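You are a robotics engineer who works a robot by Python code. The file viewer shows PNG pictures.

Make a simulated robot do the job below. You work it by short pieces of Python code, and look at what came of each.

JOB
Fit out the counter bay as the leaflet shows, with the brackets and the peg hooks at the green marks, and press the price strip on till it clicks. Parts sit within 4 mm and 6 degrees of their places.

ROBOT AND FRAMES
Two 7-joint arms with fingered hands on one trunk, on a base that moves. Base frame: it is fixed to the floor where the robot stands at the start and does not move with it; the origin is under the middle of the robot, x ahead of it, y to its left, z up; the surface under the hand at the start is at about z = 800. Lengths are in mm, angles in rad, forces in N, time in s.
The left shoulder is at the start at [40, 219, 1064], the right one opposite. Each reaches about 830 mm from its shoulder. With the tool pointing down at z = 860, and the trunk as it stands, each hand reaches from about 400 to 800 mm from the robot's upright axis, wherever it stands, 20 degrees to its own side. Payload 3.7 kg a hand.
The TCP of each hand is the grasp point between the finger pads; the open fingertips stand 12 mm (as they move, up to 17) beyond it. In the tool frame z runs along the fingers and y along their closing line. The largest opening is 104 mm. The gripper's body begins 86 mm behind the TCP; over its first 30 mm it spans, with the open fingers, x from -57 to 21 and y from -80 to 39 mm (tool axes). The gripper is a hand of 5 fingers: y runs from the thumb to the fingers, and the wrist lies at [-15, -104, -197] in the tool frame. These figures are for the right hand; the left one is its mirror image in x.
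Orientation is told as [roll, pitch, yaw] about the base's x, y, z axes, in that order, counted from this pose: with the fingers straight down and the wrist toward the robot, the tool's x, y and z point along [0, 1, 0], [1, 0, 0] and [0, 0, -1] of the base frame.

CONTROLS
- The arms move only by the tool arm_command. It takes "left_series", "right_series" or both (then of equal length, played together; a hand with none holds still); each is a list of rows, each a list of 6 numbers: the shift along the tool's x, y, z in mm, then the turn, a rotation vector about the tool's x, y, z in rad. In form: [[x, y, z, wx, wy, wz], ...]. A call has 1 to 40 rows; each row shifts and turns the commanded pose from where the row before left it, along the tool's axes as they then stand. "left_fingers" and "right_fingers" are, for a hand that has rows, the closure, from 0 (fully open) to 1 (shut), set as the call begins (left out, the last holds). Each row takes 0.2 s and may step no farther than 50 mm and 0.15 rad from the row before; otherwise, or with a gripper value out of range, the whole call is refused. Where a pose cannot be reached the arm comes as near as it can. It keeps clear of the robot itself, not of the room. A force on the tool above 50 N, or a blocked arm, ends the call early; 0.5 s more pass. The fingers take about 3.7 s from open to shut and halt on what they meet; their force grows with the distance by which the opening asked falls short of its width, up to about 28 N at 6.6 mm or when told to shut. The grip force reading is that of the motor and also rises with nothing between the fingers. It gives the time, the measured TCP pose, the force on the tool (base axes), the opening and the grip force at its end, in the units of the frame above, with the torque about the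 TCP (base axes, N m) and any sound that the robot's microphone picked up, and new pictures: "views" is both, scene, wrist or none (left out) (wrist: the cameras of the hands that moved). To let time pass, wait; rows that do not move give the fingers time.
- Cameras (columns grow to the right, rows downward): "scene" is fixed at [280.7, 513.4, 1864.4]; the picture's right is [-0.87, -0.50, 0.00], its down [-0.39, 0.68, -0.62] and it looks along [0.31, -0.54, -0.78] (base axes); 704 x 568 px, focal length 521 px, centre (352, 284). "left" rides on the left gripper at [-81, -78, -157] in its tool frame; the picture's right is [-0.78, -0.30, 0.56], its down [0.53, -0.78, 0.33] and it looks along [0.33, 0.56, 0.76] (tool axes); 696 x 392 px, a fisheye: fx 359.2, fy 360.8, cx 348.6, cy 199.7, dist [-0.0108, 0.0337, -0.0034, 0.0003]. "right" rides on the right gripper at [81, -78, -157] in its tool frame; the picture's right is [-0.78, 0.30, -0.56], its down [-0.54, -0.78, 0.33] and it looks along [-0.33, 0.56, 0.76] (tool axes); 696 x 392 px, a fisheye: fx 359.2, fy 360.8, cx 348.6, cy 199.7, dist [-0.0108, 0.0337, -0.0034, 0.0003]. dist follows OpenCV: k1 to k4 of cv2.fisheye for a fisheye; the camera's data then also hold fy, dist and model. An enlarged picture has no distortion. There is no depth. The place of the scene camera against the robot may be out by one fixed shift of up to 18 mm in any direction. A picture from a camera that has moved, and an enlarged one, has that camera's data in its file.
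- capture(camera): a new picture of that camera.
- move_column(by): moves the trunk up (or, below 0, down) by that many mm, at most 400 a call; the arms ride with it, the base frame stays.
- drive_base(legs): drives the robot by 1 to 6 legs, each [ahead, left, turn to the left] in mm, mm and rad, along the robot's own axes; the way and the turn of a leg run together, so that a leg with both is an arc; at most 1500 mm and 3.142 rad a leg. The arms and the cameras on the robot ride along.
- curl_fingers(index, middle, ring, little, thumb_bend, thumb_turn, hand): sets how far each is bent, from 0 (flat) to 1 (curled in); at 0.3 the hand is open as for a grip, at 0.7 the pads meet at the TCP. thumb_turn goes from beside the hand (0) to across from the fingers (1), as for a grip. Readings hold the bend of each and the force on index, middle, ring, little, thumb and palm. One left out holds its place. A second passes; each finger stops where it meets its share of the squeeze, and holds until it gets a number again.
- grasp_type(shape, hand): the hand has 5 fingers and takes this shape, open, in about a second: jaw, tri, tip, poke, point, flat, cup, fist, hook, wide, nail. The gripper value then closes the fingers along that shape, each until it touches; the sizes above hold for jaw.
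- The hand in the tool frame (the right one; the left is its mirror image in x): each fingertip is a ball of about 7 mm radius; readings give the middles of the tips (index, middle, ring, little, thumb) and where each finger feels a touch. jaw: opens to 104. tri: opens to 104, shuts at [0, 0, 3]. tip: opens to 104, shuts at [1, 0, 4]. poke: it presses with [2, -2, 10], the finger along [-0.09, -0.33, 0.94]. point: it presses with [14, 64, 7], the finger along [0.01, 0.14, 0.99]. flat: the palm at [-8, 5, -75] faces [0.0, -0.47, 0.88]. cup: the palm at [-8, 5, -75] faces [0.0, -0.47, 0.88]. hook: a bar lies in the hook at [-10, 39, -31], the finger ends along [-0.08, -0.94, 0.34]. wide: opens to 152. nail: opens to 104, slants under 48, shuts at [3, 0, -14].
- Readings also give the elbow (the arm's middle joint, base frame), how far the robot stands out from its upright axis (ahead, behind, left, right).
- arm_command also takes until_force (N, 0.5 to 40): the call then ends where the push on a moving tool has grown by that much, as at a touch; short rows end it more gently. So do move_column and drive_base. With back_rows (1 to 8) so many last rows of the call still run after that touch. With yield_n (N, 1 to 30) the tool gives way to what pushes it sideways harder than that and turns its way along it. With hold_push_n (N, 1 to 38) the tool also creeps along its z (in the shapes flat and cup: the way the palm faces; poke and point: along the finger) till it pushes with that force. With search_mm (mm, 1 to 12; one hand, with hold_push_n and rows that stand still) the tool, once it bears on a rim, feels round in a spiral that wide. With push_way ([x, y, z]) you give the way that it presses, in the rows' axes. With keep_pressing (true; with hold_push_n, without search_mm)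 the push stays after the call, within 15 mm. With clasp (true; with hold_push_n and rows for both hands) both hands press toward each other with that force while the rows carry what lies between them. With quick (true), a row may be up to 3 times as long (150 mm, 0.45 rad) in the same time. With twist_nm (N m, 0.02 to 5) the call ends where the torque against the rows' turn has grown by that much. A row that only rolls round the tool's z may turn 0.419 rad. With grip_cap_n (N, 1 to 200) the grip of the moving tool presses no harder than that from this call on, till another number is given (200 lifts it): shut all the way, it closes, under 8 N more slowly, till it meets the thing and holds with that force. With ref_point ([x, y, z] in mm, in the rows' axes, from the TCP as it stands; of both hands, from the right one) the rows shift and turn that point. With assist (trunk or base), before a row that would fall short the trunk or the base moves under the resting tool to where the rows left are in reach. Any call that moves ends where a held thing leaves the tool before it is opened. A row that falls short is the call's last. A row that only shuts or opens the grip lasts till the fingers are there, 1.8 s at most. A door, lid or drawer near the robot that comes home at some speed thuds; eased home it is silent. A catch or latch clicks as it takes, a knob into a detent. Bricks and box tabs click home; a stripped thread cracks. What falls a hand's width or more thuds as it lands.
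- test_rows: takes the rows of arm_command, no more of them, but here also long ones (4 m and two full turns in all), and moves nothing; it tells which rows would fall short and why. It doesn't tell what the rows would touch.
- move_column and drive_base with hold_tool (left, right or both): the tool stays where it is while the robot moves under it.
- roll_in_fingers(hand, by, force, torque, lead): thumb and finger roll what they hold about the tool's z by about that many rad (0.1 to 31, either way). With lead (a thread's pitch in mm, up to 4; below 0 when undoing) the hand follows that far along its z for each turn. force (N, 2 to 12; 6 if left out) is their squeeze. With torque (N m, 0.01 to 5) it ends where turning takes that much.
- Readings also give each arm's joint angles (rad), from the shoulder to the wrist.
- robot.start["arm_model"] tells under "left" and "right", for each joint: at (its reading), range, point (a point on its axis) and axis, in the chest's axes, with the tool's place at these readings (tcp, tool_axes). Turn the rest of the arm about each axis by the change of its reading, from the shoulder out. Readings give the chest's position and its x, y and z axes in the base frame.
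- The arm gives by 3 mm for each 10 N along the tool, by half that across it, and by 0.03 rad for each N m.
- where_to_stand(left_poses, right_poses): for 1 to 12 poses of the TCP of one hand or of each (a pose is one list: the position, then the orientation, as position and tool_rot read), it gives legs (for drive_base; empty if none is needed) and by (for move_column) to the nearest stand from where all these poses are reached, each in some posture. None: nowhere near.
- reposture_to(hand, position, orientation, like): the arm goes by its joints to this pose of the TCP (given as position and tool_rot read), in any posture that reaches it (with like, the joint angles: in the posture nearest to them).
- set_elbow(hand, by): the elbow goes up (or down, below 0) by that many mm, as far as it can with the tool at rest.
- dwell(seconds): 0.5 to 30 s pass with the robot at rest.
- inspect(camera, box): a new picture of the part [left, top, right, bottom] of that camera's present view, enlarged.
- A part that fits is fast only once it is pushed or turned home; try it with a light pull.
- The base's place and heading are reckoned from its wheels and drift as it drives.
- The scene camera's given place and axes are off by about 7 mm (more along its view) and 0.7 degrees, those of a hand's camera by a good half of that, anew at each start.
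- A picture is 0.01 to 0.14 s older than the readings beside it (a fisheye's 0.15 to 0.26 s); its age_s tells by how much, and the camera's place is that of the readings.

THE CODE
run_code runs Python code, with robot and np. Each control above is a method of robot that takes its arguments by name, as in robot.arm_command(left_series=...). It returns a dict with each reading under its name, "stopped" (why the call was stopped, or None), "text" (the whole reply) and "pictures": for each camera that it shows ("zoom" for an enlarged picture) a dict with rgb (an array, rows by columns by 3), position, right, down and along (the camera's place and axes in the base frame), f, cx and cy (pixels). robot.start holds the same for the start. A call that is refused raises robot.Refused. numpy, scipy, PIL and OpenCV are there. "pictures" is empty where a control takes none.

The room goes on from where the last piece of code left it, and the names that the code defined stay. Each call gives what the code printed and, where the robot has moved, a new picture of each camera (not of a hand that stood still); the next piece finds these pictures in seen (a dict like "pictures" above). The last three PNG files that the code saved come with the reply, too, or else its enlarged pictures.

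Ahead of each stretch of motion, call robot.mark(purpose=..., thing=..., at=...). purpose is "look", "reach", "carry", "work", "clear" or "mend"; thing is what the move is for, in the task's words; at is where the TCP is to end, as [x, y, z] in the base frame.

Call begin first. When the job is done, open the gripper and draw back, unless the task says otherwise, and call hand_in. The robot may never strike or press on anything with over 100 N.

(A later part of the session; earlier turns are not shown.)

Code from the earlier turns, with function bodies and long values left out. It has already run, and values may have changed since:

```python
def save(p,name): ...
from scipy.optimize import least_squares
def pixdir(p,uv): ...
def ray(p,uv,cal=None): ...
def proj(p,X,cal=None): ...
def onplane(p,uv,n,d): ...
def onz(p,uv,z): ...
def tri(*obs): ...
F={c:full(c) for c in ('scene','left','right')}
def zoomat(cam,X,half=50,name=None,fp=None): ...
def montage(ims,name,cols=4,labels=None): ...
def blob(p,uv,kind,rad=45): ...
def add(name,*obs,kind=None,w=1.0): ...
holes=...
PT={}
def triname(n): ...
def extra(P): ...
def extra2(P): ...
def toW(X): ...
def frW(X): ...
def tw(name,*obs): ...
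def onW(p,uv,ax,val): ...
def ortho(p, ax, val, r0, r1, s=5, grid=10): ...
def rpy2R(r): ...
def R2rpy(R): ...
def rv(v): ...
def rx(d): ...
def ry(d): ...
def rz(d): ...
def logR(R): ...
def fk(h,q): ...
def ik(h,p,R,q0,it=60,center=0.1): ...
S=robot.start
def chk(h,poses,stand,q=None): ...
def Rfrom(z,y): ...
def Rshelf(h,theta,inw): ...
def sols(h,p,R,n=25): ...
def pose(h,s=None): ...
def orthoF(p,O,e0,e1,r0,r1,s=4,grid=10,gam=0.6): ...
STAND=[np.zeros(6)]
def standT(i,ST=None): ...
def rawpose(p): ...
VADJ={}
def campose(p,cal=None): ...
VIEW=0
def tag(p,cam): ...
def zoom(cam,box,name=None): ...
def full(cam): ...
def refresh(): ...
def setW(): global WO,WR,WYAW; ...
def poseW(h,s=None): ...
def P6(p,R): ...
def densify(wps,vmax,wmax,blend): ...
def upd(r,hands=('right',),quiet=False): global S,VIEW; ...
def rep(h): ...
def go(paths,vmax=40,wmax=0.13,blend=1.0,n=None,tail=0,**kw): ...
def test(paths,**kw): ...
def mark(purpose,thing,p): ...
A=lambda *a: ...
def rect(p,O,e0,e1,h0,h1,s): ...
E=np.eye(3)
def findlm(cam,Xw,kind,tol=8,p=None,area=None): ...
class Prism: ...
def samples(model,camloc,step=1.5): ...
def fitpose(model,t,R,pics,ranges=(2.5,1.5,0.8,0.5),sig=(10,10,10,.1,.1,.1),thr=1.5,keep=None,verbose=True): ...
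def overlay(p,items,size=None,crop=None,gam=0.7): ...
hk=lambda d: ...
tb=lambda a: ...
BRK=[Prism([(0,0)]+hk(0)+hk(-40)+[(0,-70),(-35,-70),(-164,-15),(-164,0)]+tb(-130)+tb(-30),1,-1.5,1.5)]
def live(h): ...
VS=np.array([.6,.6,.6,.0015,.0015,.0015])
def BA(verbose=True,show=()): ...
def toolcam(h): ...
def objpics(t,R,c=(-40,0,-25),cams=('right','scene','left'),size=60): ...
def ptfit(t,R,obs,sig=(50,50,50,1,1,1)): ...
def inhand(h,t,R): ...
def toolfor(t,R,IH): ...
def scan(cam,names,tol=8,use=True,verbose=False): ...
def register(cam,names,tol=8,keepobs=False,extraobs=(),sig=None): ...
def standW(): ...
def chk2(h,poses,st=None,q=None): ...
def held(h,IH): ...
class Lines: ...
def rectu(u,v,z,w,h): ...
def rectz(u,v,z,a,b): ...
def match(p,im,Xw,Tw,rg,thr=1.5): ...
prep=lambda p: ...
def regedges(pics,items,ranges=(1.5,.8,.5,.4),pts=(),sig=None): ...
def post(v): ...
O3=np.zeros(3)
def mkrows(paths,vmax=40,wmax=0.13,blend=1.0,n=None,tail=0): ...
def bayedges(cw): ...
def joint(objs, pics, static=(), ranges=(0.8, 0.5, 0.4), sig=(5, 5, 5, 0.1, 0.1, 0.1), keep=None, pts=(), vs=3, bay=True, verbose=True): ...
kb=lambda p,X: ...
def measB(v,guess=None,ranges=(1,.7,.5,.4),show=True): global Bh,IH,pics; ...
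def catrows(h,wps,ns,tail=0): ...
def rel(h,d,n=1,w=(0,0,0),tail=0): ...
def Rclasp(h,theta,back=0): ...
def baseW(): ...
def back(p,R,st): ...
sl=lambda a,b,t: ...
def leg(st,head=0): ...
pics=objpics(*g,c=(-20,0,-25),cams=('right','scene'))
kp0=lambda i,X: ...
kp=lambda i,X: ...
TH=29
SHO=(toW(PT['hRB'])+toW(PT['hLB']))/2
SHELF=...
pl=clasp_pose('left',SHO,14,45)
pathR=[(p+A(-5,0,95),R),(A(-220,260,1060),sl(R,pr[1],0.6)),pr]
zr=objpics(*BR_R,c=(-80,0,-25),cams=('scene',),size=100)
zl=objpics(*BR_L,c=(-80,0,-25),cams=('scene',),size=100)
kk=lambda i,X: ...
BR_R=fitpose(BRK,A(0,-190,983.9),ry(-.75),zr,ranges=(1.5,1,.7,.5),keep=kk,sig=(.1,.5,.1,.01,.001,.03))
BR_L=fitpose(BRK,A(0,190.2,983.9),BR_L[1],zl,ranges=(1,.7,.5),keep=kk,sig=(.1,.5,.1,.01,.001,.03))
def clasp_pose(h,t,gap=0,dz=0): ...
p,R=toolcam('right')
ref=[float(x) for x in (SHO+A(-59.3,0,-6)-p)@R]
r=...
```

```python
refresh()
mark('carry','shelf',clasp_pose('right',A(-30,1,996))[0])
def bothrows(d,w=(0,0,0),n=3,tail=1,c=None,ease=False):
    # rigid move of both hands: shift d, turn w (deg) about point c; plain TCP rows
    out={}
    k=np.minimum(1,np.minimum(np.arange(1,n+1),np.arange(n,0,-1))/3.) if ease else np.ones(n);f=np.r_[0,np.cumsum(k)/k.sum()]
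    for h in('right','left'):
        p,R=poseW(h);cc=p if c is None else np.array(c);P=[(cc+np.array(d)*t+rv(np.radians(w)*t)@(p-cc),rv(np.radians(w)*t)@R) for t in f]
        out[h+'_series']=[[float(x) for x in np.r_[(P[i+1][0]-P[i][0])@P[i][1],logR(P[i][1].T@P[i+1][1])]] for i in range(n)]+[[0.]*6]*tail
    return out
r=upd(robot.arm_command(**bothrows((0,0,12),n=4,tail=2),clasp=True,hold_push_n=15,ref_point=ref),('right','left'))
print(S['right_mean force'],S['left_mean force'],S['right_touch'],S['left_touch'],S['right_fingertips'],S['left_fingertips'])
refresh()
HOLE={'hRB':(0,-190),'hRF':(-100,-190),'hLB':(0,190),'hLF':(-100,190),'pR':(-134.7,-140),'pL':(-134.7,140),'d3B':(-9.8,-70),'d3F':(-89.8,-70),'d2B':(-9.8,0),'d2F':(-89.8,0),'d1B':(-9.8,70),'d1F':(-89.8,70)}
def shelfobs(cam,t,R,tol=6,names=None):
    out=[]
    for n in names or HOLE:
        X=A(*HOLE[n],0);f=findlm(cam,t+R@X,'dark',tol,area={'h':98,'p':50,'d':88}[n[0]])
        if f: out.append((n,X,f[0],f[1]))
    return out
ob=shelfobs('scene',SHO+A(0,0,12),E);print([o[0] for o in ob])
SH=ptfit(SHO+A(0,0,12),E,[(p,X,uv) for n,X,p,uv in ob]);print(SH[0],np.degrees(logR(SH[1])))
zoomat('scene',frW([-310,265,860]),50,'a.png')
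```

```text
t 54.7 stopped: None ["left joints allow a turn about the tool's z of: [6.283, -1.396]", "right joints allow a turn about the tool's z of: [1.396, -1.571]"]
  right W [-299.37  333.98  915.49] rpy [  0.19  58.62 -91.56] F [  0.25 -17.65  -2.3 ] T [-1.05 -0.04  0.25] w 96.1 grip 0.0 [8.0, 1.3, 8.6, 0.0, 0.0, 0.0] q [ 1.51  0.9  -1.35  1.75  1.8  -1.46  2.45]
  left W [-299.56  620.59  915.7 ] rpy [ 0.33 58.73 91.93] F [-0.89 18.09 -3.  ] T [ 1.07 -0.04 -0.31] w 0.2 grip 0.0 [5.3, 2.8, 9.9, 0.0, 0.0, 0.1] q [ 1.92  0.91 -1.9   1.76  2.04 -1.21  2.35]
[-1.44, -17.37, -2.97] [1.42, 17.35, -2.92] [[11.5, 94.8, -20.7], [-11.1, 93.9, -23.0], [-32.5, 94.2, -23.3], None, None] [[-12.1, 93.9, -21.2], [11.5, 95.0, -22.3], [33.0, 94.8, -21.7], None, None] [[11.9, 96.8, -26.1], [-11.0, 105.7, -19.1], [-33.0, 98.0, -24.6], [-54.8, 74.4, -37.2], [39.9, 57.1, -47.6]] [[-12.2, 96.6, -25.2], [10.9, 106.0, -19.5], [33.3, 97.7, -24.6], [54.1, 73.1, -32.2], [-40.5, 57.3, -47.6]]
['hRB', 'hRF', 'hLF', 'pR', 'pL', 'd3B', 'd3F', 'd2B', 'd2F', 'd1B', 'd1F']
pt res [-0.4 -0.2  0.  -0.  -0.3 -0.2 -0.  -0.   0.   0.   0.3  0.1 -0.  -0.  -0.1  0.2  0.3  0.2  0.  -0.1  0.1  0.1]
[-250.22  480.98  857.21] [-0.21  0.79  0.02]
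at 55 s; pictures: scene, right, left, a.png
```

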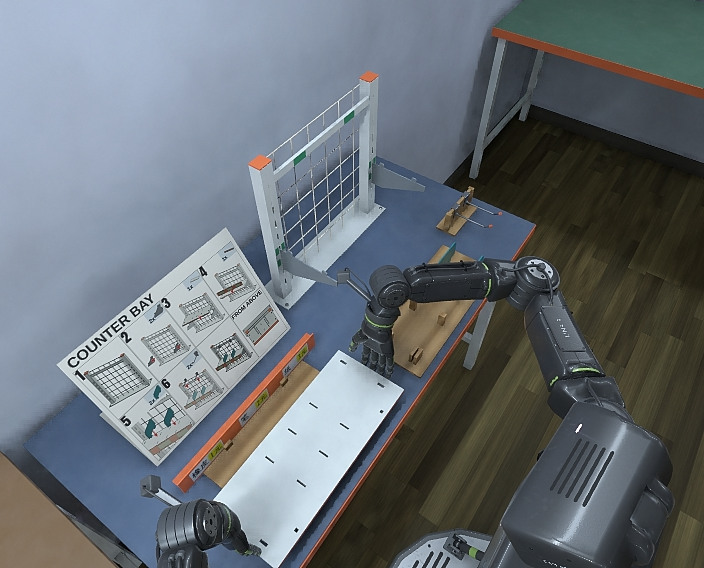

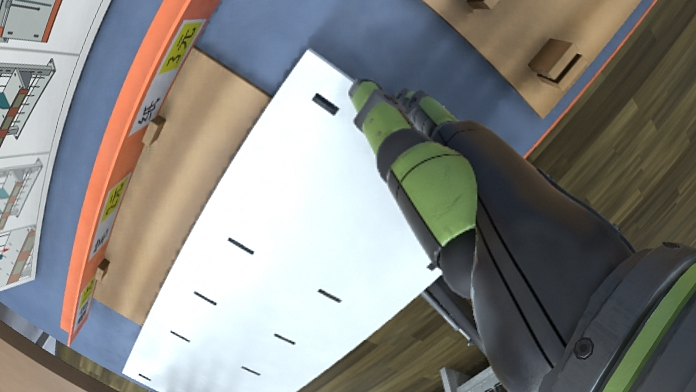

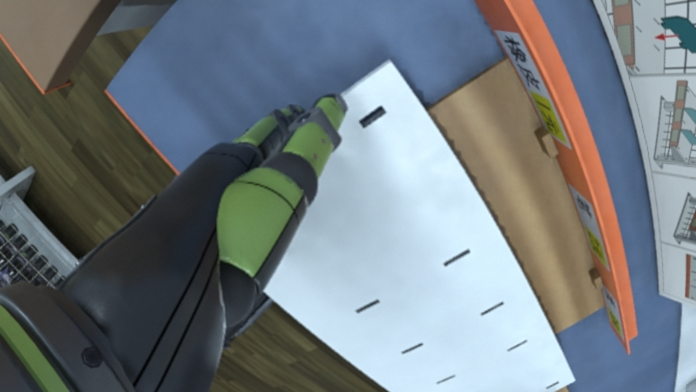

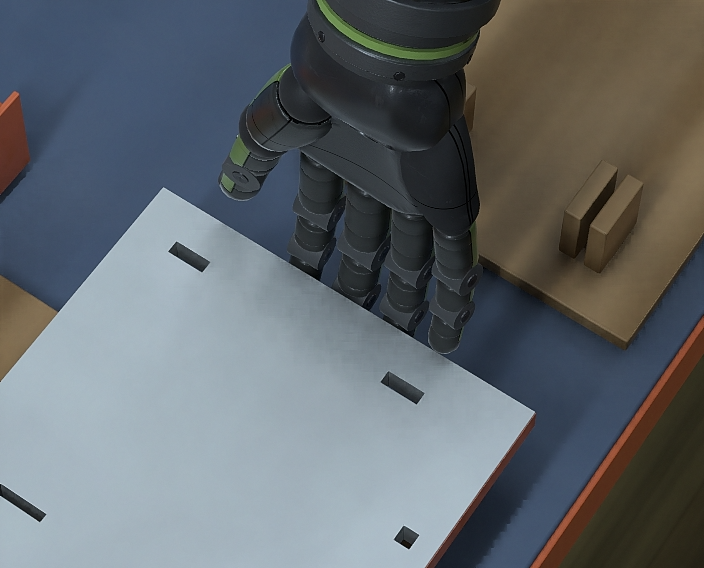

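```python
r=upd(robot.move_column(by=165),('right','left'))
print(S['right_touch'],S['left_touch'],S['trunk travel left (down, up)'],S['stands out'],baseW())
refresh()
ob=shelfobs('scene',SH[0]+A(0,0,165),SH[1],tol=8);print([o[0] for o in ob])
SH=ptfit(SH[0]+A(0,0,165),SH[1],[(p,X,uv) for n,X,p,uv in ob]);print(SH[0],np.degrees(logR(SH[1])))
zoomat('scene',frW([-310,265,1020]),50,'a.png')
```

```text
t 57.2 stopped: None []
  right W [-299.3   334.18 1080.29] rpy [  0.24  58.79 -91.51] F [ -0.65 -16.52  -2.9 ] T [-0.96 -0.07  0.28] w 96.1 grip 0.1 [7.3, 0.1, 9.4, 0.0, 0.2, 0.0] q [ 1.52  0.91 -1.35  1.76  1.81 -1.46  2.46]
  left W [-300.36  619.11 1078.9 ] rpy [ 0.33 58.84 91.99] F [-0.24 16.34 -3.9 ] T [ 0.94  0.   -0.29] w 0.2 grip 0.2 [5.6, 0.5, 10.7, 0.0, 0.1, 0.0] q [ 1.93  0.91 -1.91  1.77  2.04 -1.2   2.35]
[[12.0, 93.0, -19.8], None, [-32.1, 92.8, -20.4], None, None] [[-12.7, 95.6, -23.5], [11.2, 95.3, -22.3], [33.7, 95.9, -23.5], None, None] [-464.0, 7.0] [527.0, 295.0, 532.0, 528.0] (array([-772.69,  476.4 ,    0.  ]), np.float64(-0.2929500601781424))
['hRB', 'hRF', 'hLF', 'pR', 'pL', 'd3B', 'd3F', 'd2B', 'd2F', 'd1B', 'd1F']
pt res [-0.3 -0.2  0.1 -0.1 -0.4 -0.2 -0.1  0.   0.1  0.  -0.2  0.   0.2  0.2  0.3  0.2 -0.1  0.1  0.  -0.   0.4 -0. ]
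[-249.84  482.24 1021.64] [-0.3   0.62  0.1 ]
at 57 s; pictures: scene, right, left, a.png
```

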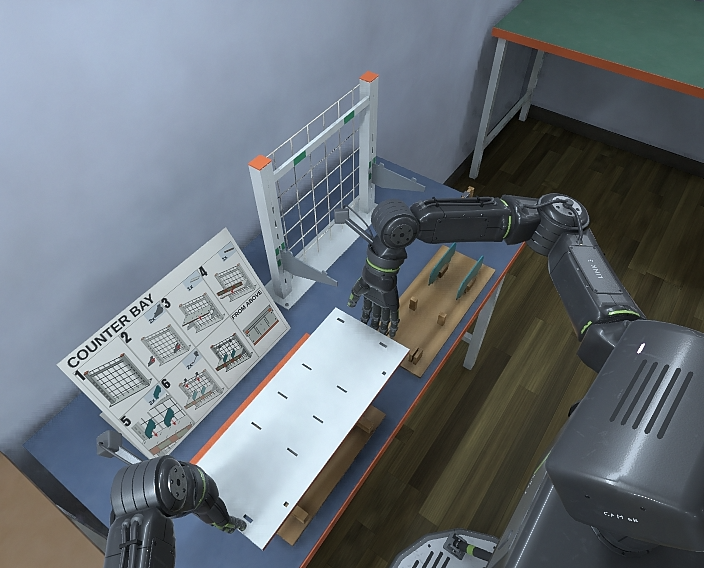

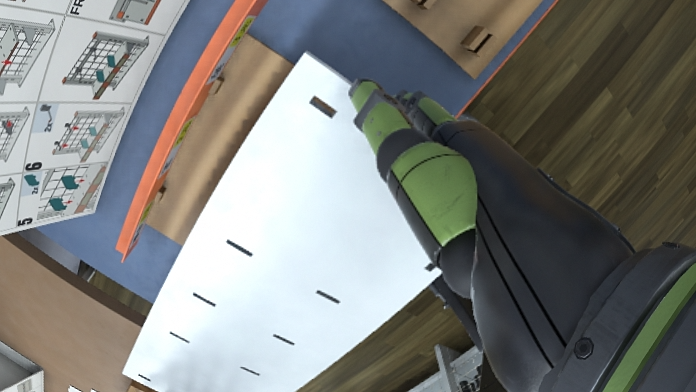

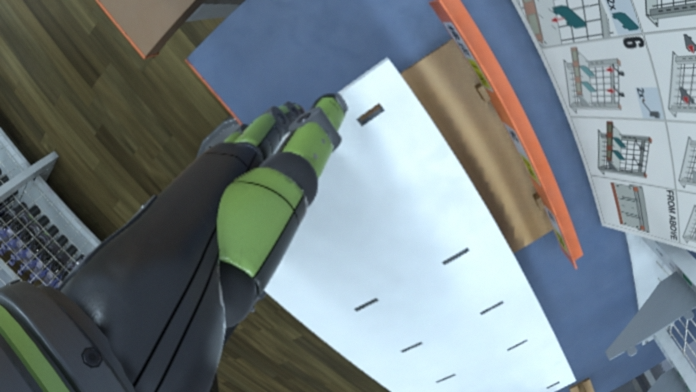

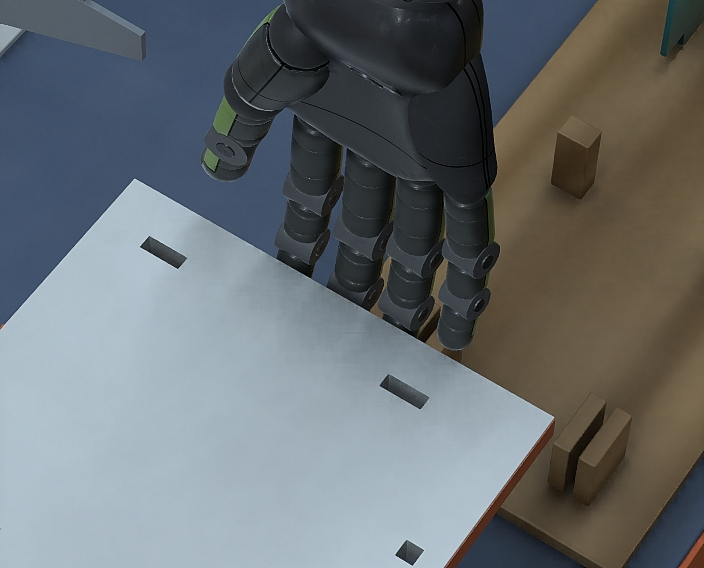

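```python
b_before=baseW();pr0=poseW('right')[0];pl0=poseW('left')[0]
L=leg(A(-695,-4,0),b_before[1]);print(L)
r=upd(robot.drive_base(legs=[L]),('right','left'))
STAND.append(STAND[-1].copy());CUR=len(STAND)-1;print(baseW(),S['robot x, y, heading'])
refresh()
g=SH[0]+(poseW('right')[0]-pr0+poseW('left')[0]-pl0)/2;print(g)
ob=shelfobs('scene',g,SH[1],tol=15);print([o[0] for o in ob])
if len(ob)>=4:
    SH=ptfit(g,SH[1],[(p,X,uv) for n,X,p,uv in ob]);print(SH[0],np.degrees(logR(SH[1])))
else: SH=(g,SH[1])
zoomat('scene',frW([-100,0,1000]),110,'a.png')
```

```text
[80.1411614267983, -479.99239130016406, 0.0]
t 60.8 stopped: None []
  right W [-217.85 -139.06 1078.49] rpy [  0.24  58.61 -91.1 ] F [ -0.62 -16.82  -2.4 ] T [-1.01 -0.04  0.26] w 96.1 grip 0.0 [8.2, 0.1, 9.7, 0.0, 0.0, 0.0] q [ 1.52  0.9  -1.35  1.76  1.81 -1.46  2.46]
  left W [-221.15  146.27 1080.6 ] rpy [ 0.27 58.61 92.51] F [-0.64 17.51 -2.9 ] T [ 1.02 -0.02 -0.32] w 0.2 grip 0.0 [6.6, 0.0, 11.3, 0.1, 0.0, 0.0] q [ 1.93  0.91 -1.91  1.76  2.04 -1.21  2.36]
(array([-694.31,   -0.64,    0.  ]), np.float64(0.19620458589258027)) [135.5, -213.6, -0.085]
[-169.51    9.2  1021.59]
['hRB', 'hRF', 'pR', 'pL', 'd3B', 'd3F', 'd2B', 'd2F', 'd1F']
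pt res [-0.1 -0.1 -0.  -0.   0.  -0.  -0.1 -0.2  0.  -0.  -0.   0.1 -0.  -0.1  0.3  0.1 -0.1  0.1]
[-168.67    6.53 1020.51] [-0.12  1.98  0.29]
at 61 s; pictures: scene, right, left, a.png
```

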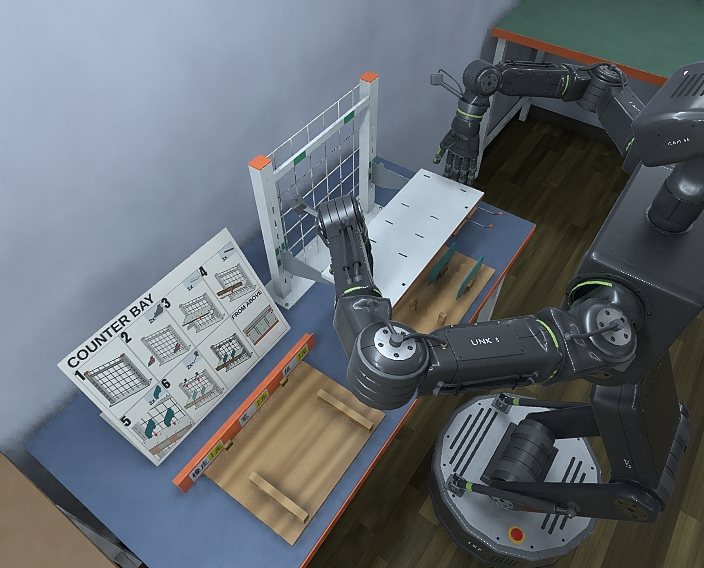

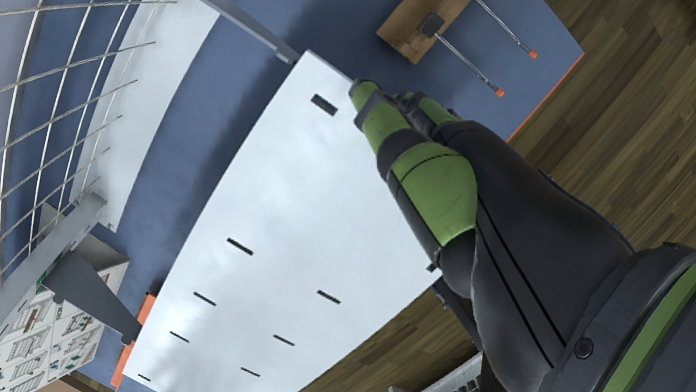

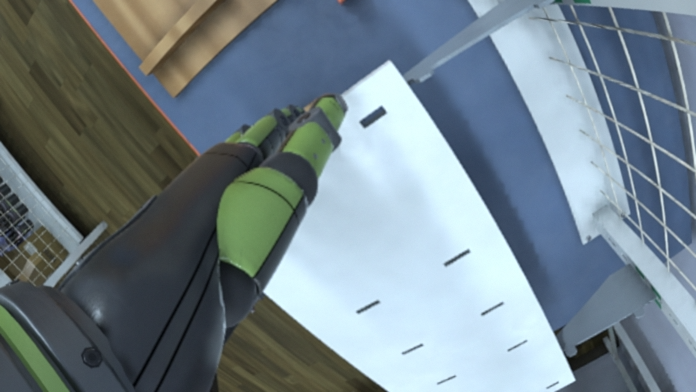

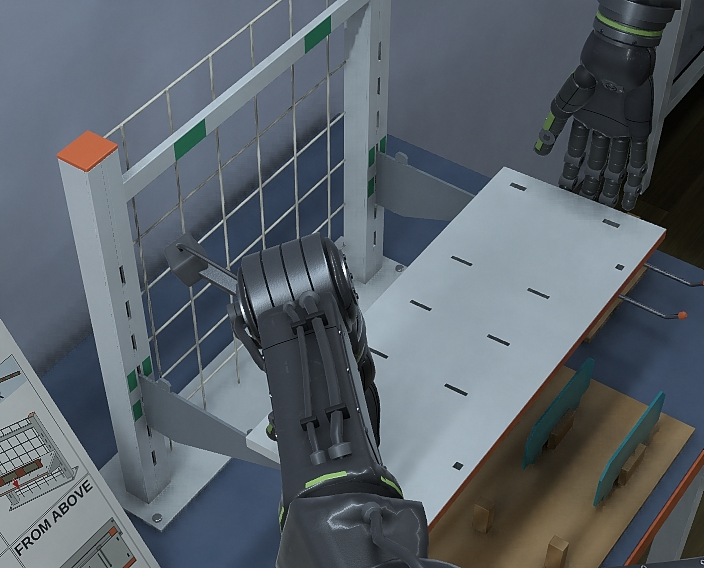

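```python
def measS(guess,fitstand=False,tol=6,show=True):
    global SH,pics
    t,R=guess
    ob=shelfobs('scene',t,R,tol=tol)
    if len(ob)>=3:
        s=least_squares(lambda x:np.concatenate([(proj(p,frW(t+x[:3]+rv(x[3:])@R@X))-uv)/.3 for n,X,p,uv in ob]+[x/[3,3,3,.02,.02,.02]]),np.zeros(6));t=t+s.x[:3];R=rv(s.x[3:])@R
    print('scene only',len(ob),t,np.degrees(logR(R)))
    oh={h:shelfobs(h,t,R,tol=12) for h in('right','left')};print({h:[o[0] for o in oh[h]] for h in oh})
    if fitstand:
        s0=STAND[CUR].copy()
        def res(x):
            STAND[CUR]=s0+x;return np.concatenate([(proj(p,frW(t+R@X))-uv)/5 for h in oh for n,X,p,uv in oh[h]]+[x/[15,15,2,.001,.001,.02]])
        STAND[CUR]=s0+least_squares(res,np.zeros(6)).x;print('stand',STAND[CUR][:3],np.degrees(STAND[CUR][3:]))
    allo=ob+oh['right']+oh['left'];keys=[(h,VIEW) for h in oh]
    # static pictures of the brackets
    sp=[]
    for h in oh:
        for B in(BR_L,BR_R):
            z=objpics(*B,c=(-50,0,-10),cams=(h,),size=75)
            sp+=z
    ims=[prep(p) for p in sp];x=np.zeros(18);sg=np.r_[3,3,3,.03,.03,.03,VS*[4,4,4,1.5,1.5,1.5],VS*[4,4,4,1.5,1.5,1.5]]
    def unpack(x):
        VADJ[keys[0]]=x[6:12];VADJ[keys[1]]=x[12:];return t+x[:3],rv(x[3:6])@R
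    M=[]
    for rg in (None,1.3,.9,.6):
        if rg:
            tt,RR=unpack(x);M=[]
            for p,im in zip(sp,ims):
                cw=toW(campose(p)[0]);Xs=[];Ts=[]
                for m,tb_,Rb in((BRK,*BR_L),(BRK,*BR_R),(bayedges(cw),O3,E)):
                    a,b=samples(m,(cw-tb_)@Rb);k=a[:,0]<-0.1 if m is BRK else np.full(len(a),cw[0]<-40);Xs.append(a[k]@Rb.T+tb_);Ts.append(b[k]@Rb.T)
                Xs=np.vstack(Xs);Ts=np.vstack(Ts);Xl=(Xs-tt)@RR;cl=(cw-tt)@RR;vis=np.ones(len(Xs),bool)
                for zz in(0,-12):
                    q=Xl+(cl-Xl)*((zz-Xl[:,2])/(cl[2]-Xl[:,2]))[:,None];vis&=~((Xl[:,2]<zz)&(q[:,0]<29)&(q[:,0]>-148)&(abs(q[:,1])<212))
                mm=match(p,im,Xs[vis],Ts[vis],rg) if vis.any() else None
                if mm is not None and len(mm[0]): M.append((p,Xs[vis][mm[0]],*mm[1:]))
        def res(x):
            tt,RR=unpack(x);r=[(proj(p,frW(tt+RR@X))-uv)/.3 for n,X,p,uv in allo]
            for p,X,m,nr,c in M:
                e=((proj(p,frW(X))-m)*nr).sum(1)/c;r.append(np.sign(e)*np.sqrt(np.log1p(e*e))*c)
            return np.concatenate(r+[x/sg])
        s=least_squares(res,x,x_scale=np.tile([1,1,1,.005,.005,.005],3));x=s.x
    SH=unpack(x);print('SH',SH[0],np.degrees(logR(SH[1])),'pt res',abs(s.fun[:2*len(allo)]).max()*.3,[(p['cam'],len(X),np.median(abs(((proj(p,frW(X))-m)*nr).sum(1))).round(2)) for p,X,m,nr,c in M],x[6:9],x[12:15])
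    for B,sv in((BR_L,190),(BR_R,-190)):
        for a in(0,-100): print('  hole-tab',sv,a,SH[0]+SH[1]@[a,sv,-12]-(B[0]+B[1]@[a-30,0,11.2]))
    pics=sp
    if show and sp: montage([overlay(p,[(BRK,*BR_L),(BRK,*BR_R),(SHELF,*SH)]) for p in sp],'a.png',2)
measS(SH,fitstand=True)
print([toW(campose(F[h])[0]) for h in('right','left')])
```

```text
scene only 9 [-168.81    6.8  1020.8 ] [-0.11  2.    0.28]
{'right': ['hRB', 'hLB', 'd3B', 'd3F', 'd2B', 'd2F', 'd1B', 'd1F'], 'left': ['hRB', 'hLB', 'd3B', 'd3F', 'd2B', 'd2F', 'd1B', 'd1F']}
stand [ 1.62  0.92 -1.45] [-0.04  0.01 -0.58]
SH [-168.58    6.17 1020.61] [-0.09  1.74  0.29] pt res 1.3184792321292775 [('right', 390, np.float64(0.59)), ('left', 330, np.float64(0.51)), ('left', 399, np.float64(0.54))] [-0.04 -0.65  0.4 ] [ 0.03  0.01 -0.99]
  hole-tab 190 0 [-139.72    5.38   13.63]
  hole-tab 190 -100 [-139.69    3.75   17.92]
  hole-tab -190 0 [-137.82    5.61   14.22]
  hole-tab -190 -100 [-137.79    3.82   18.58]
[array([-141.52, -229.83, 1226.86]), array([-139.87,  247.07, 1221.96])]
at 61 s; pictures: a.png
```

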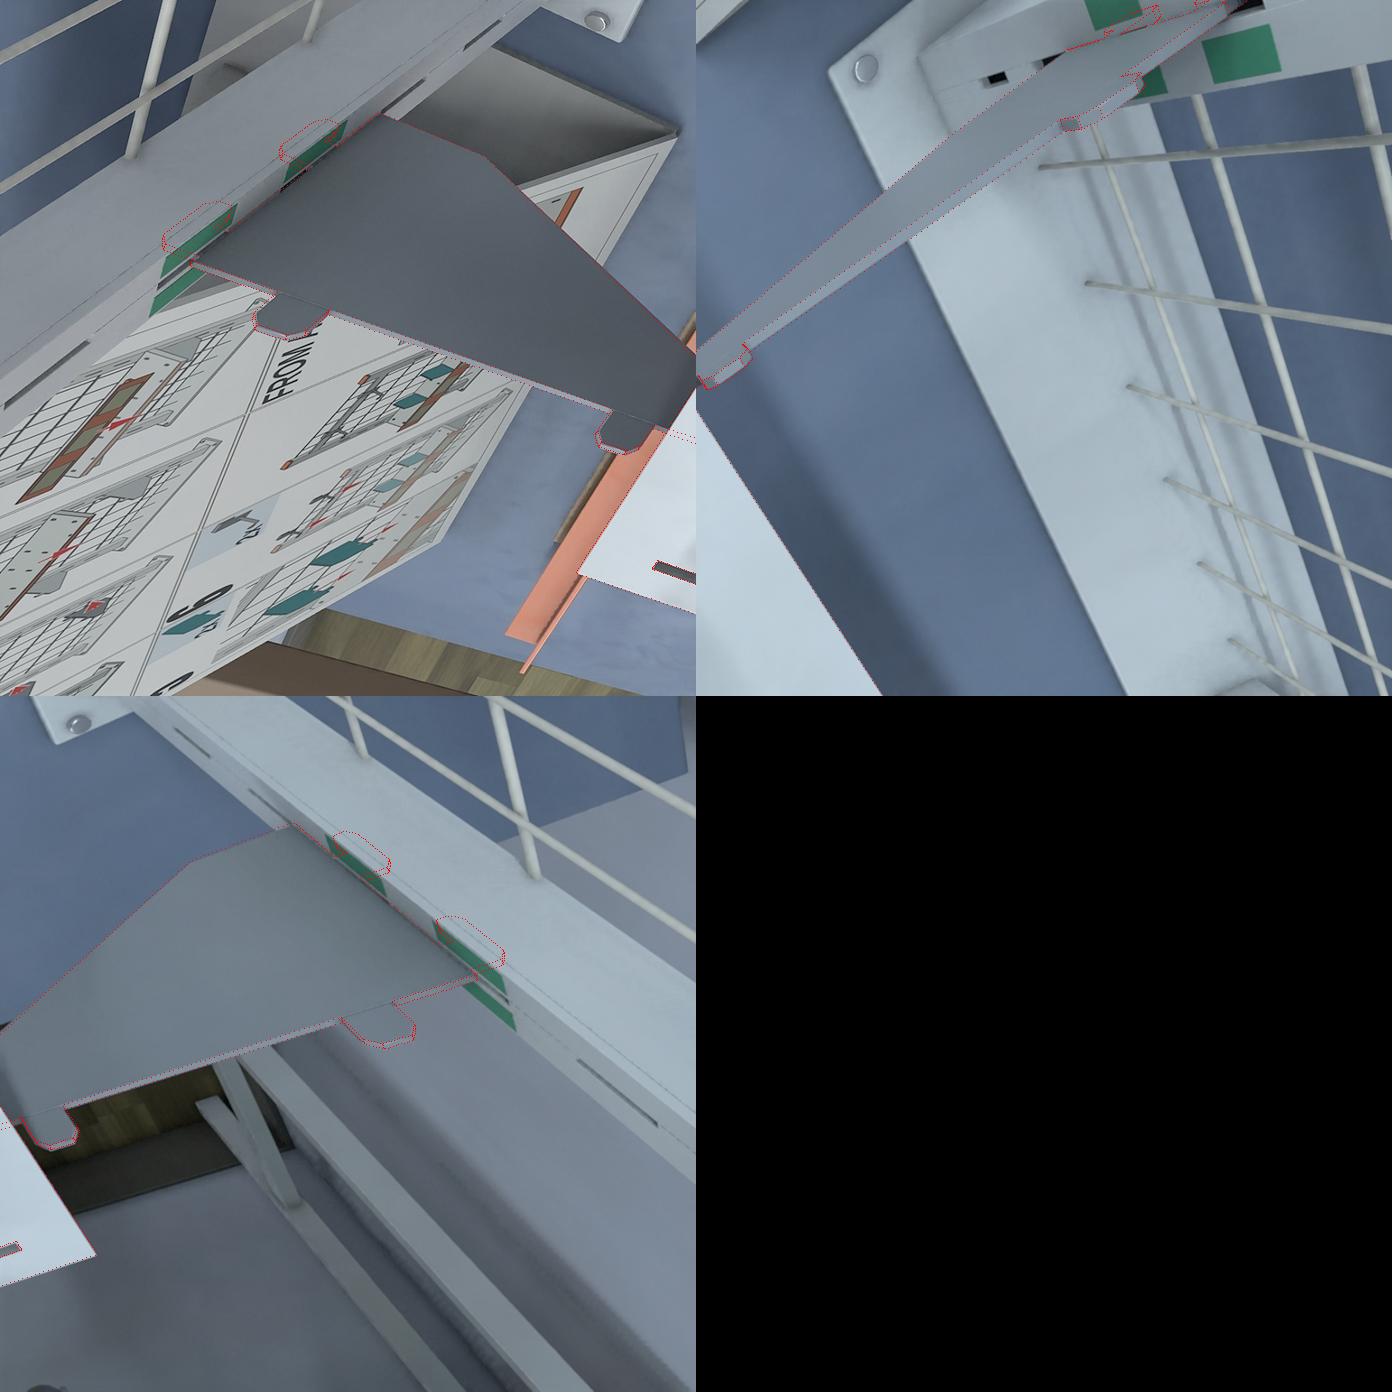

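```python
tw('post top',('s_topR',(447,137)),('r_top',(478,232)));tw('post top R',('s_topR',(501,95)),('r_top',(549,316)))
ims=[]
for h in('right','left'):
    c,Rc=campose(F[h]);z=zoomat('scene',c,47)
    CUBE=[Prism([(-13,-13),(13,-13),(13,13),(-13,13)],2,-26,0)]
    ims.append(overlay(z,[(CUBE,toW(c),WR.T@Rc)],600,(toW(c),130)))
montage(ims,'a.png',2)
d=A(-31.5,0.9,1012.5)-SH[0]
print(robot.test_rows(**bothrows(d,(0.09,-2.3,-0.42),n=9,c=SH[0],ease=True))['text'])
```

```text
post top [   1.45 -173.93 1224.53] [0.08 0.08]
post top R [   0.65 -208.42 1225.3 ] [0.41 0.41]
every row is in reach
left fingertips at the last pose, as now bent (base frame): [[777.0, -65.0, 1001.0], [754.0, -64.0, 989.0], [732.0, -63.0, 997.0], [710.0, -65.0, 1022.0], [804.0, -66.0, 1047.0]]
right fingertips at the last pose, as now bent (base frame): [[742.0, -469.0, 999.0], [720.0, -466.0, 987.0], [697.0, -463.0, 996.0], [674.0, -461.0, 1020.0], [768.0, -472.0, 1045.0]]
at 61 s; pictures: scene, a.png
```

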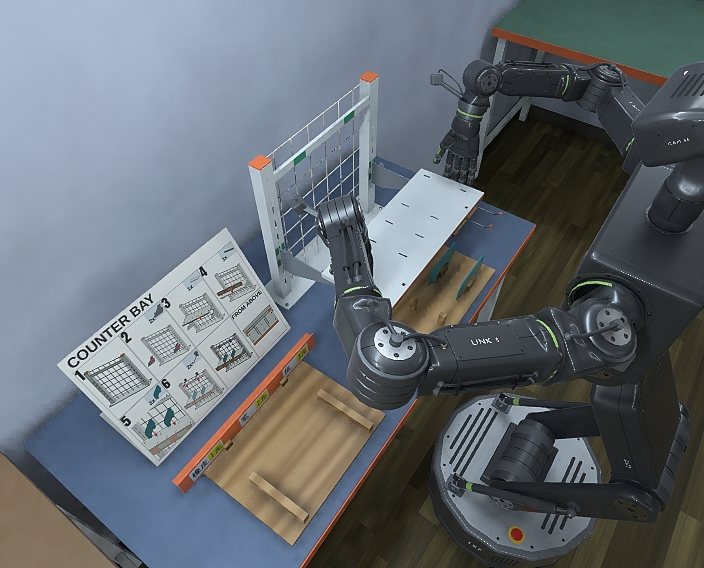

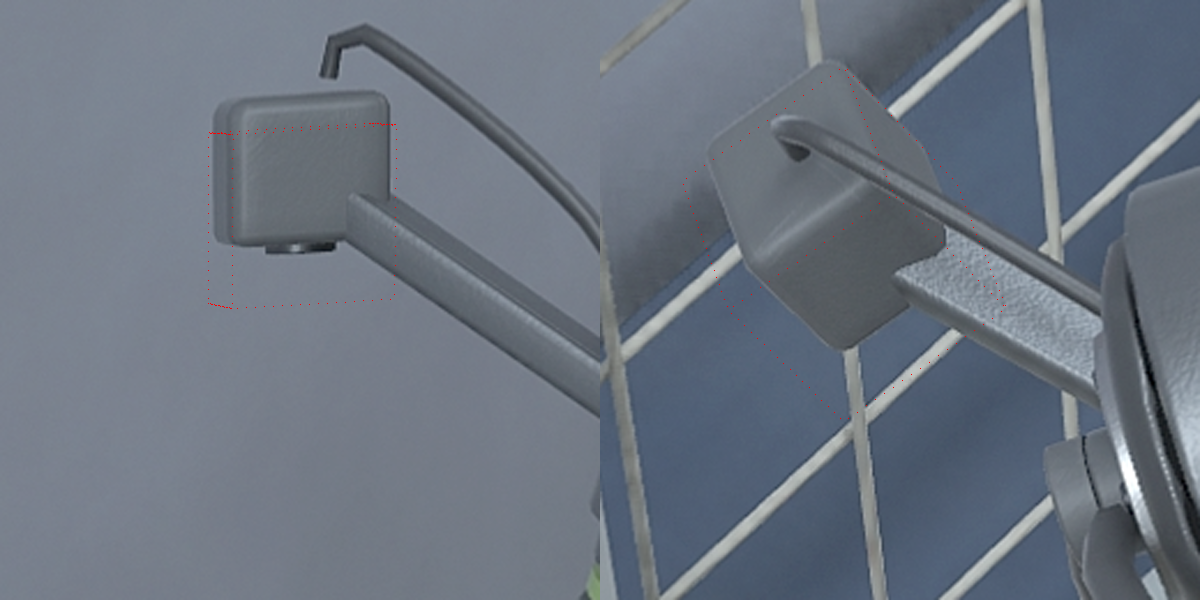

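```python
RC={'right':rpy2R(np.radians([0.3,61,-91.6])),'left':rpy2R(np.radians([0.2,60.9,91.9]))}
def claspmove(t1,R1,n,tail=2,push=16,ease=True,**kw):
    cl=A(-59.3,0,-6);c0=SH[0]+SH[1]@cl;c1=np.array(t1)+R1@cl;w=logR(R1@SH[1].T)
    k=np.minimum(1,np.minimum(np.arange(1,n+1),np.arange(n,0,-1))/3.) if ease else np.ones(n);k=k/k.sum();out={}
    ref=[float(x) for x in (c0-toolcam('right')[0])@RC['right']]
    for h in RC:
        R=RC[h];rows=[]
        for f in k: rows.append([float(x) for x in np.r_[(c1-c0)*f@R,w*f@R]]);R=rv(w*f)@R
        RC[h]=R;out[h+'_series']=rows+[[0.]*6]*tail
    r=upd(robot.arm_command(**out,clasp=True,hold_push_n=push,ref_point=ref,**kw),('right','left'))
    print(S['right_mean force'],S['left_mean force']);refresh();return r
tg=(A(-32,1.0,1013),rz(-0.2)@ry(-0.5))
r=claspmove(*tg,n=9)
measS(tg)
zoomat('scene',frW([-80,0,1000]),110,'b.png')
```

```text
t 63.6 stopped: None ["left joints allow a turn about the tool's z of: [2.967, -0.524]", "right joints allow a turn about the tool's z of: [0.524, -3.142]"]
  right W [ -84.97 -142.25 1067.85] rpy [  4.63  59.2  -88.48] F [  0.2  -13.64  -2.8 ] T [-0.78 -0.05  0.22] w 0.1 grip 0.0 [5.9, 0.1, 8.4, 0.0, 0.1, 0.0] q [ 1.52  0.59 -1.34  1.1   1.75 -1.49  2.1 ]
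  left W [ -82.55  144.3  1068.64] rpy [-4.06 58.94 87.78] F [-0.22 13.83 -3.2 ] T [ 0.76 -0.02 -0.26] w 96.0 grip 0.1 [4.5, 0.0, 9.2, 0.0, 0.0, 0.0] q [ 1.76  0.58 -1.81  1.08  2.1  -1.31  2.02]
[-1.09, -14.64, -2.94] [1.27, 15.05, -3.23]
scene only 9 [ -31.54    3.15 1011.55] [ 0.16  0.25 -0.19]
{'right': ['hRB', 'hLB', 'd3B', 'd3F', 'd2B', 'd2F', 'd1B', 'd1F'], 'left': ['hRB', 'hLB', 'd3B', 'd3F', 'd2B', 'd2F', 'd1B', 'd1F']}
SH [ -31.34    2.87 1011.19] [ 0.16  0.35 -0.23] pt res 0.9415548454048803 [('right', 2, np.float64(0.38)), ('left', 2, np.float64(0.72))] [-3.93  1.6  -0.24] [-2.11 -2.   -1.07]
  hole-tab 190 0 [-0.48  2.14  5.03]
  hole-tab 190 -100 [-0.49  1.41  6.88]
  hole-tab -190 0 [-2.    2.37  3.98]
  hole-tab -190 -100 [-2.02  1.48  5.91]
at 64 s; pictures: scene, right, left, a.png, b.png
```

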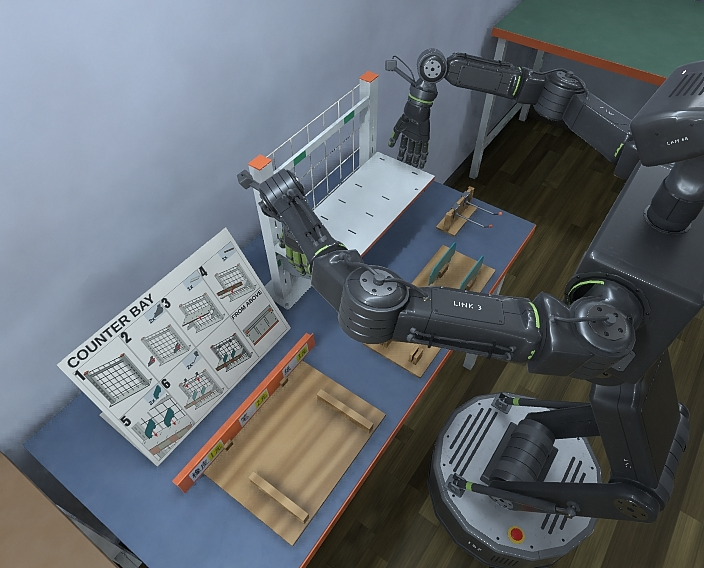

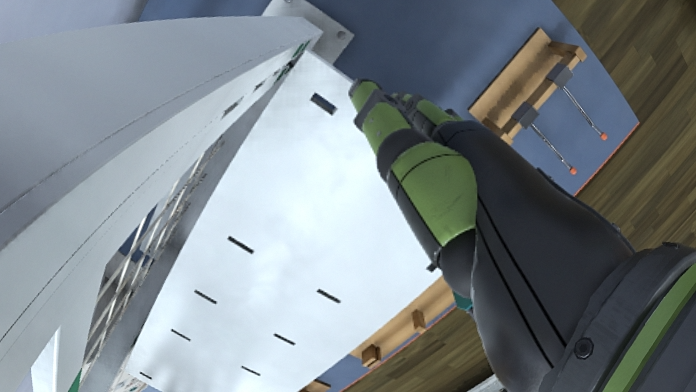

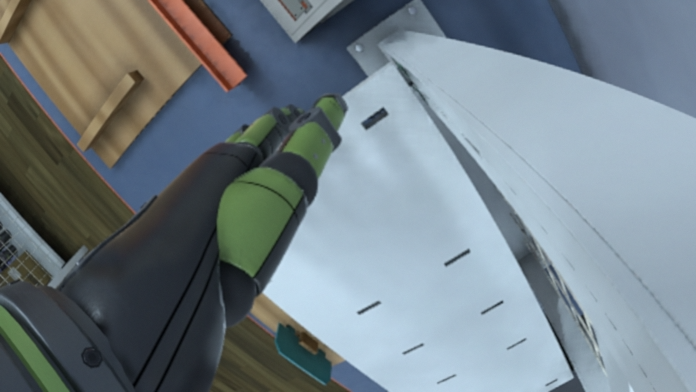

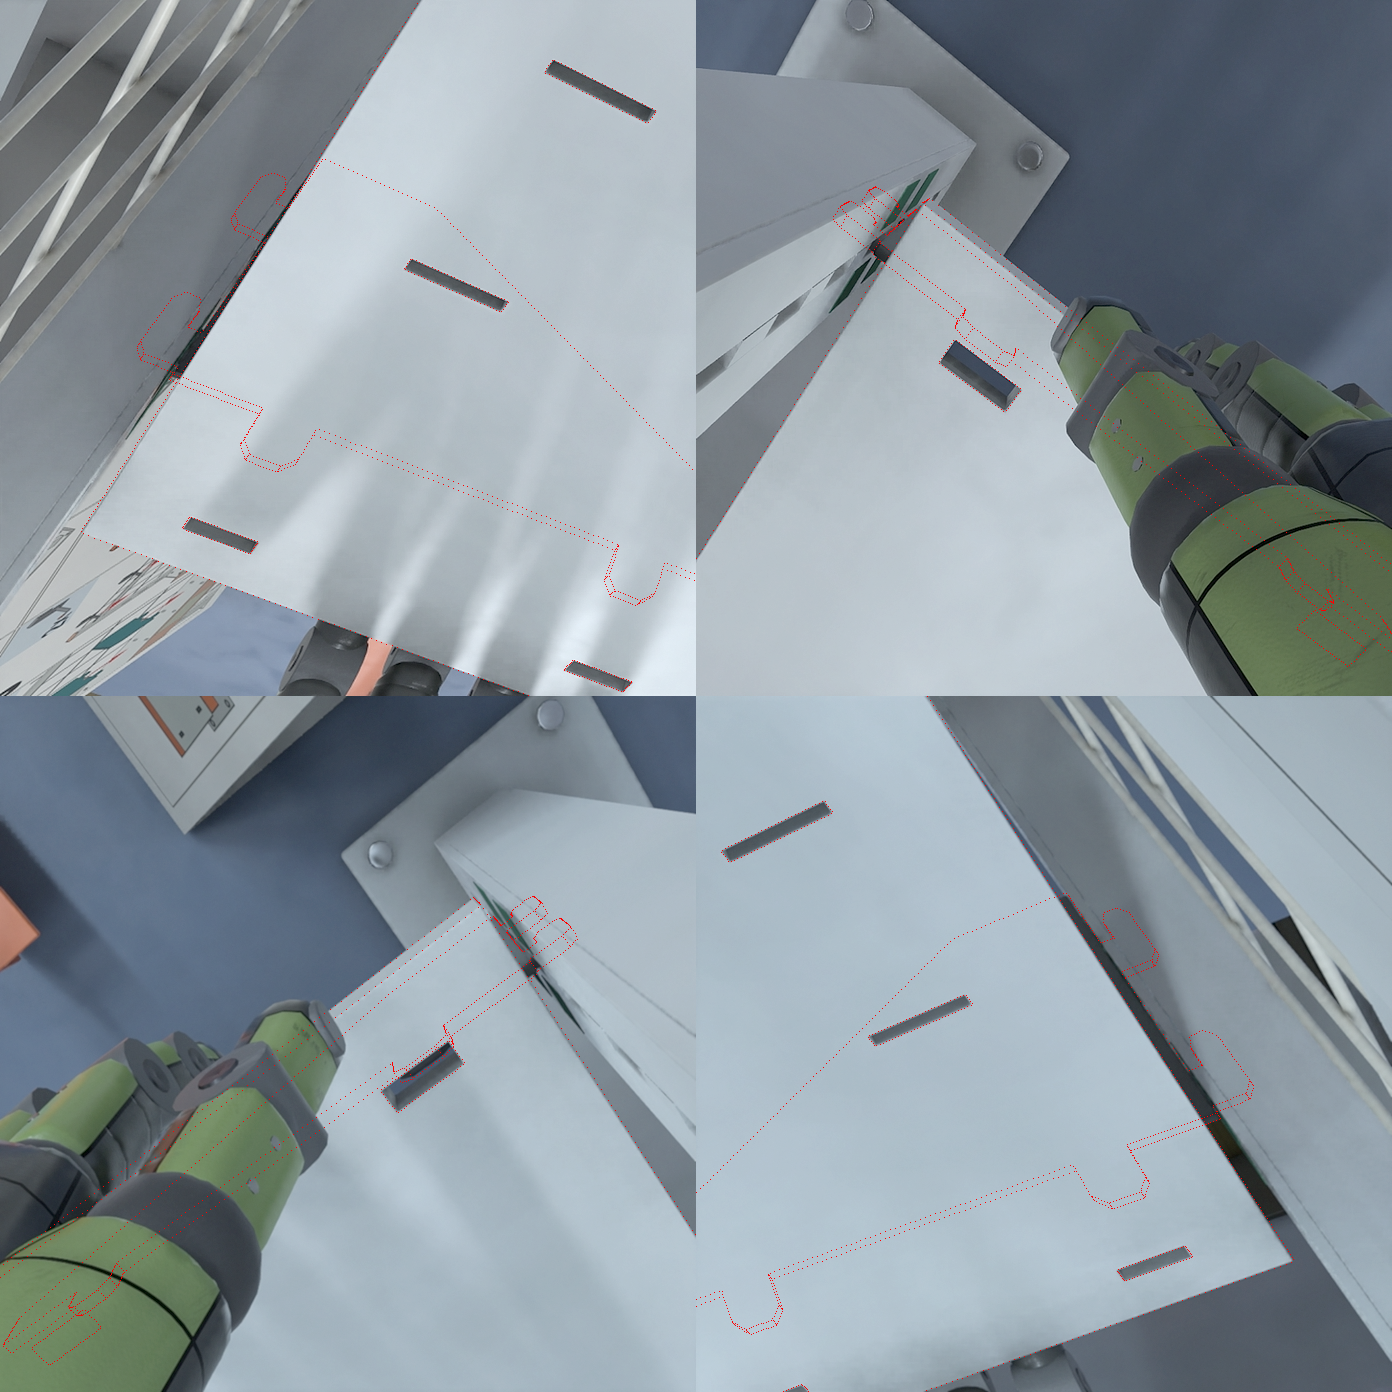

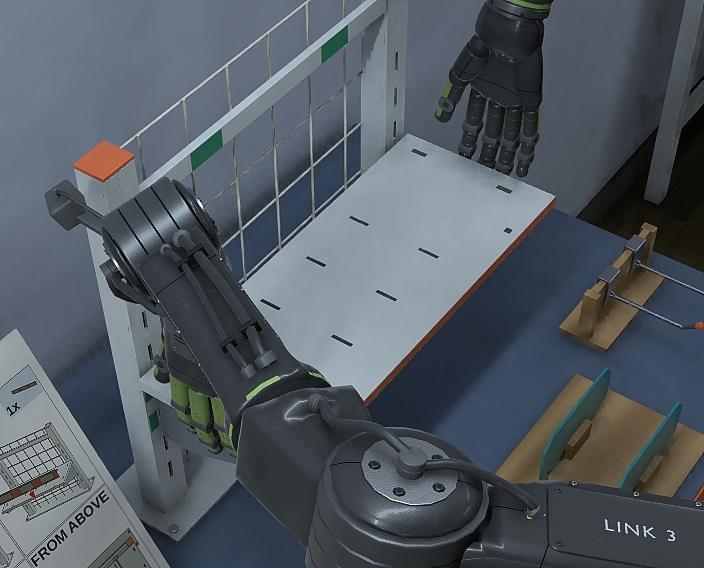

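```python
print(proj(pics[1],PT['boltR']),proj(pics[2],PT['boltL']),toW(PT['boltR']),toW(PT['boltL']))
ims=[]
for h,B in(('right',BR_R),('left',BR_L)):
    z=zoomat(h,frW(B[0]+A(-18,0,10)),40);ims.append(overlay(z,[(BRK,*B),(SHELF,*SH)],700,(B[0]+A(-18,0,12),240),gam=.6))
montage(ims,'a.png',2)
```

```text
[334.73 155.97] [377.05 160.86] [ -17.25 -216.88  808.41] [-18.19 216.02 810.13]
at 64 s; pictures: a.png
```

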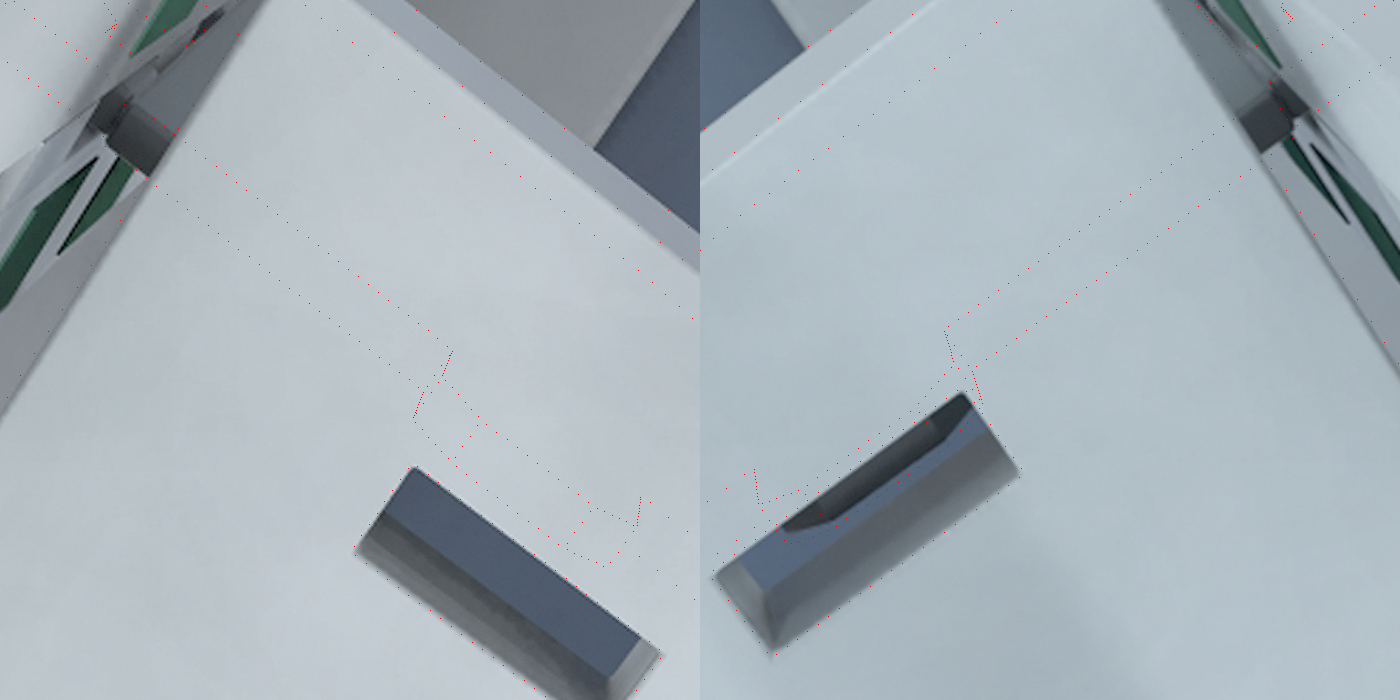

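```python
def showtabs():
    ims=[]
    for h,B in(('right',BR_R),('left',BR_L)):
        z=zoomat(h,frW(B[0]+A(-18,0,10)),40);ims.append(overlay(z,[(BRK,*B),(SHELF,*SH)],700,(B[0]+A(-20,0,12),240),gam=.6))
    montage(ims,'a.png',2)
tg=(A(-30.2,1.05,1008.5),rz(-0.15)@ry(-0.4))
r=claspmove(*tg,n=2)
measS(tg,show=False);showtabs()
```

```text
t 65.0 stopped: None ["left joints allow a turn about the tool's z of: [2.967, -0.524]", "right joints allow a turn about the tool's z of: [0.524, -2.967]"]
  right W [ -85.3  -143.18 1066.45] rpy [  5.66  58.86 -87.4 ] F [  0.31 -16.03  -2.7 ] T [-0.87 -0.06  0.21] w 0.1 grip 0.1 [6.5, 0.0, 9.1, 0.0, 0.0, 0.1] q [ 1.52  0.59 -1.34  1.1   1.74 -1.49  2.1 ]
  left W [ -81.79  140.95 1066.85] rpy [-4.98 58.77 86.86] F [-0.76 15.39 -2.9 ] T [ 0.84  0.   -0.28] w 0.2 grip 0.1 [5.2, 0.0, 10.4, 0.1, 0.1, 0.0] q [ 1.75  0.57 -1.81  1.09  2.09 -1.29  2.03]
[-1.27, -14.71, -3.5] [1.29, 15.05, -2.91]
scene only 9 [ -30.46    1.39 1008.2 ] [ 0.02  0.37 -0.28]
{'right': ['hRB', 'hLB', 'd3B', 'd3F', 'd2B', 'd2F', 'd1B', 'd1F'], 'left': ['hRB', 'hLB', 'd3B', 'd3F', 'd2B', 'd2F', 'd1B', 'd1F']}
SH [ -30.14    0.9  1007.91] [-0.03  0.11 -0.29] pt res 0.9367724586951454 [('right', 1, np.float64(0.04)), ('left', 1, np.float64(1.56))] [-6.24  0.23 -0.07] [-0.06 -2.27 -1.44]
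  hole-tab 190 0 [0.98 0.13 1.11]
  hole-tab 190 -100 [ 0.97 -0.49  2.55]
  hole-tab -190 0 [-0.96  0.36  1.34]
  hole-tab -190 -100 [-0.98 -0.42  2.86]
at 65 s; pictures: scene, left, a.png
```

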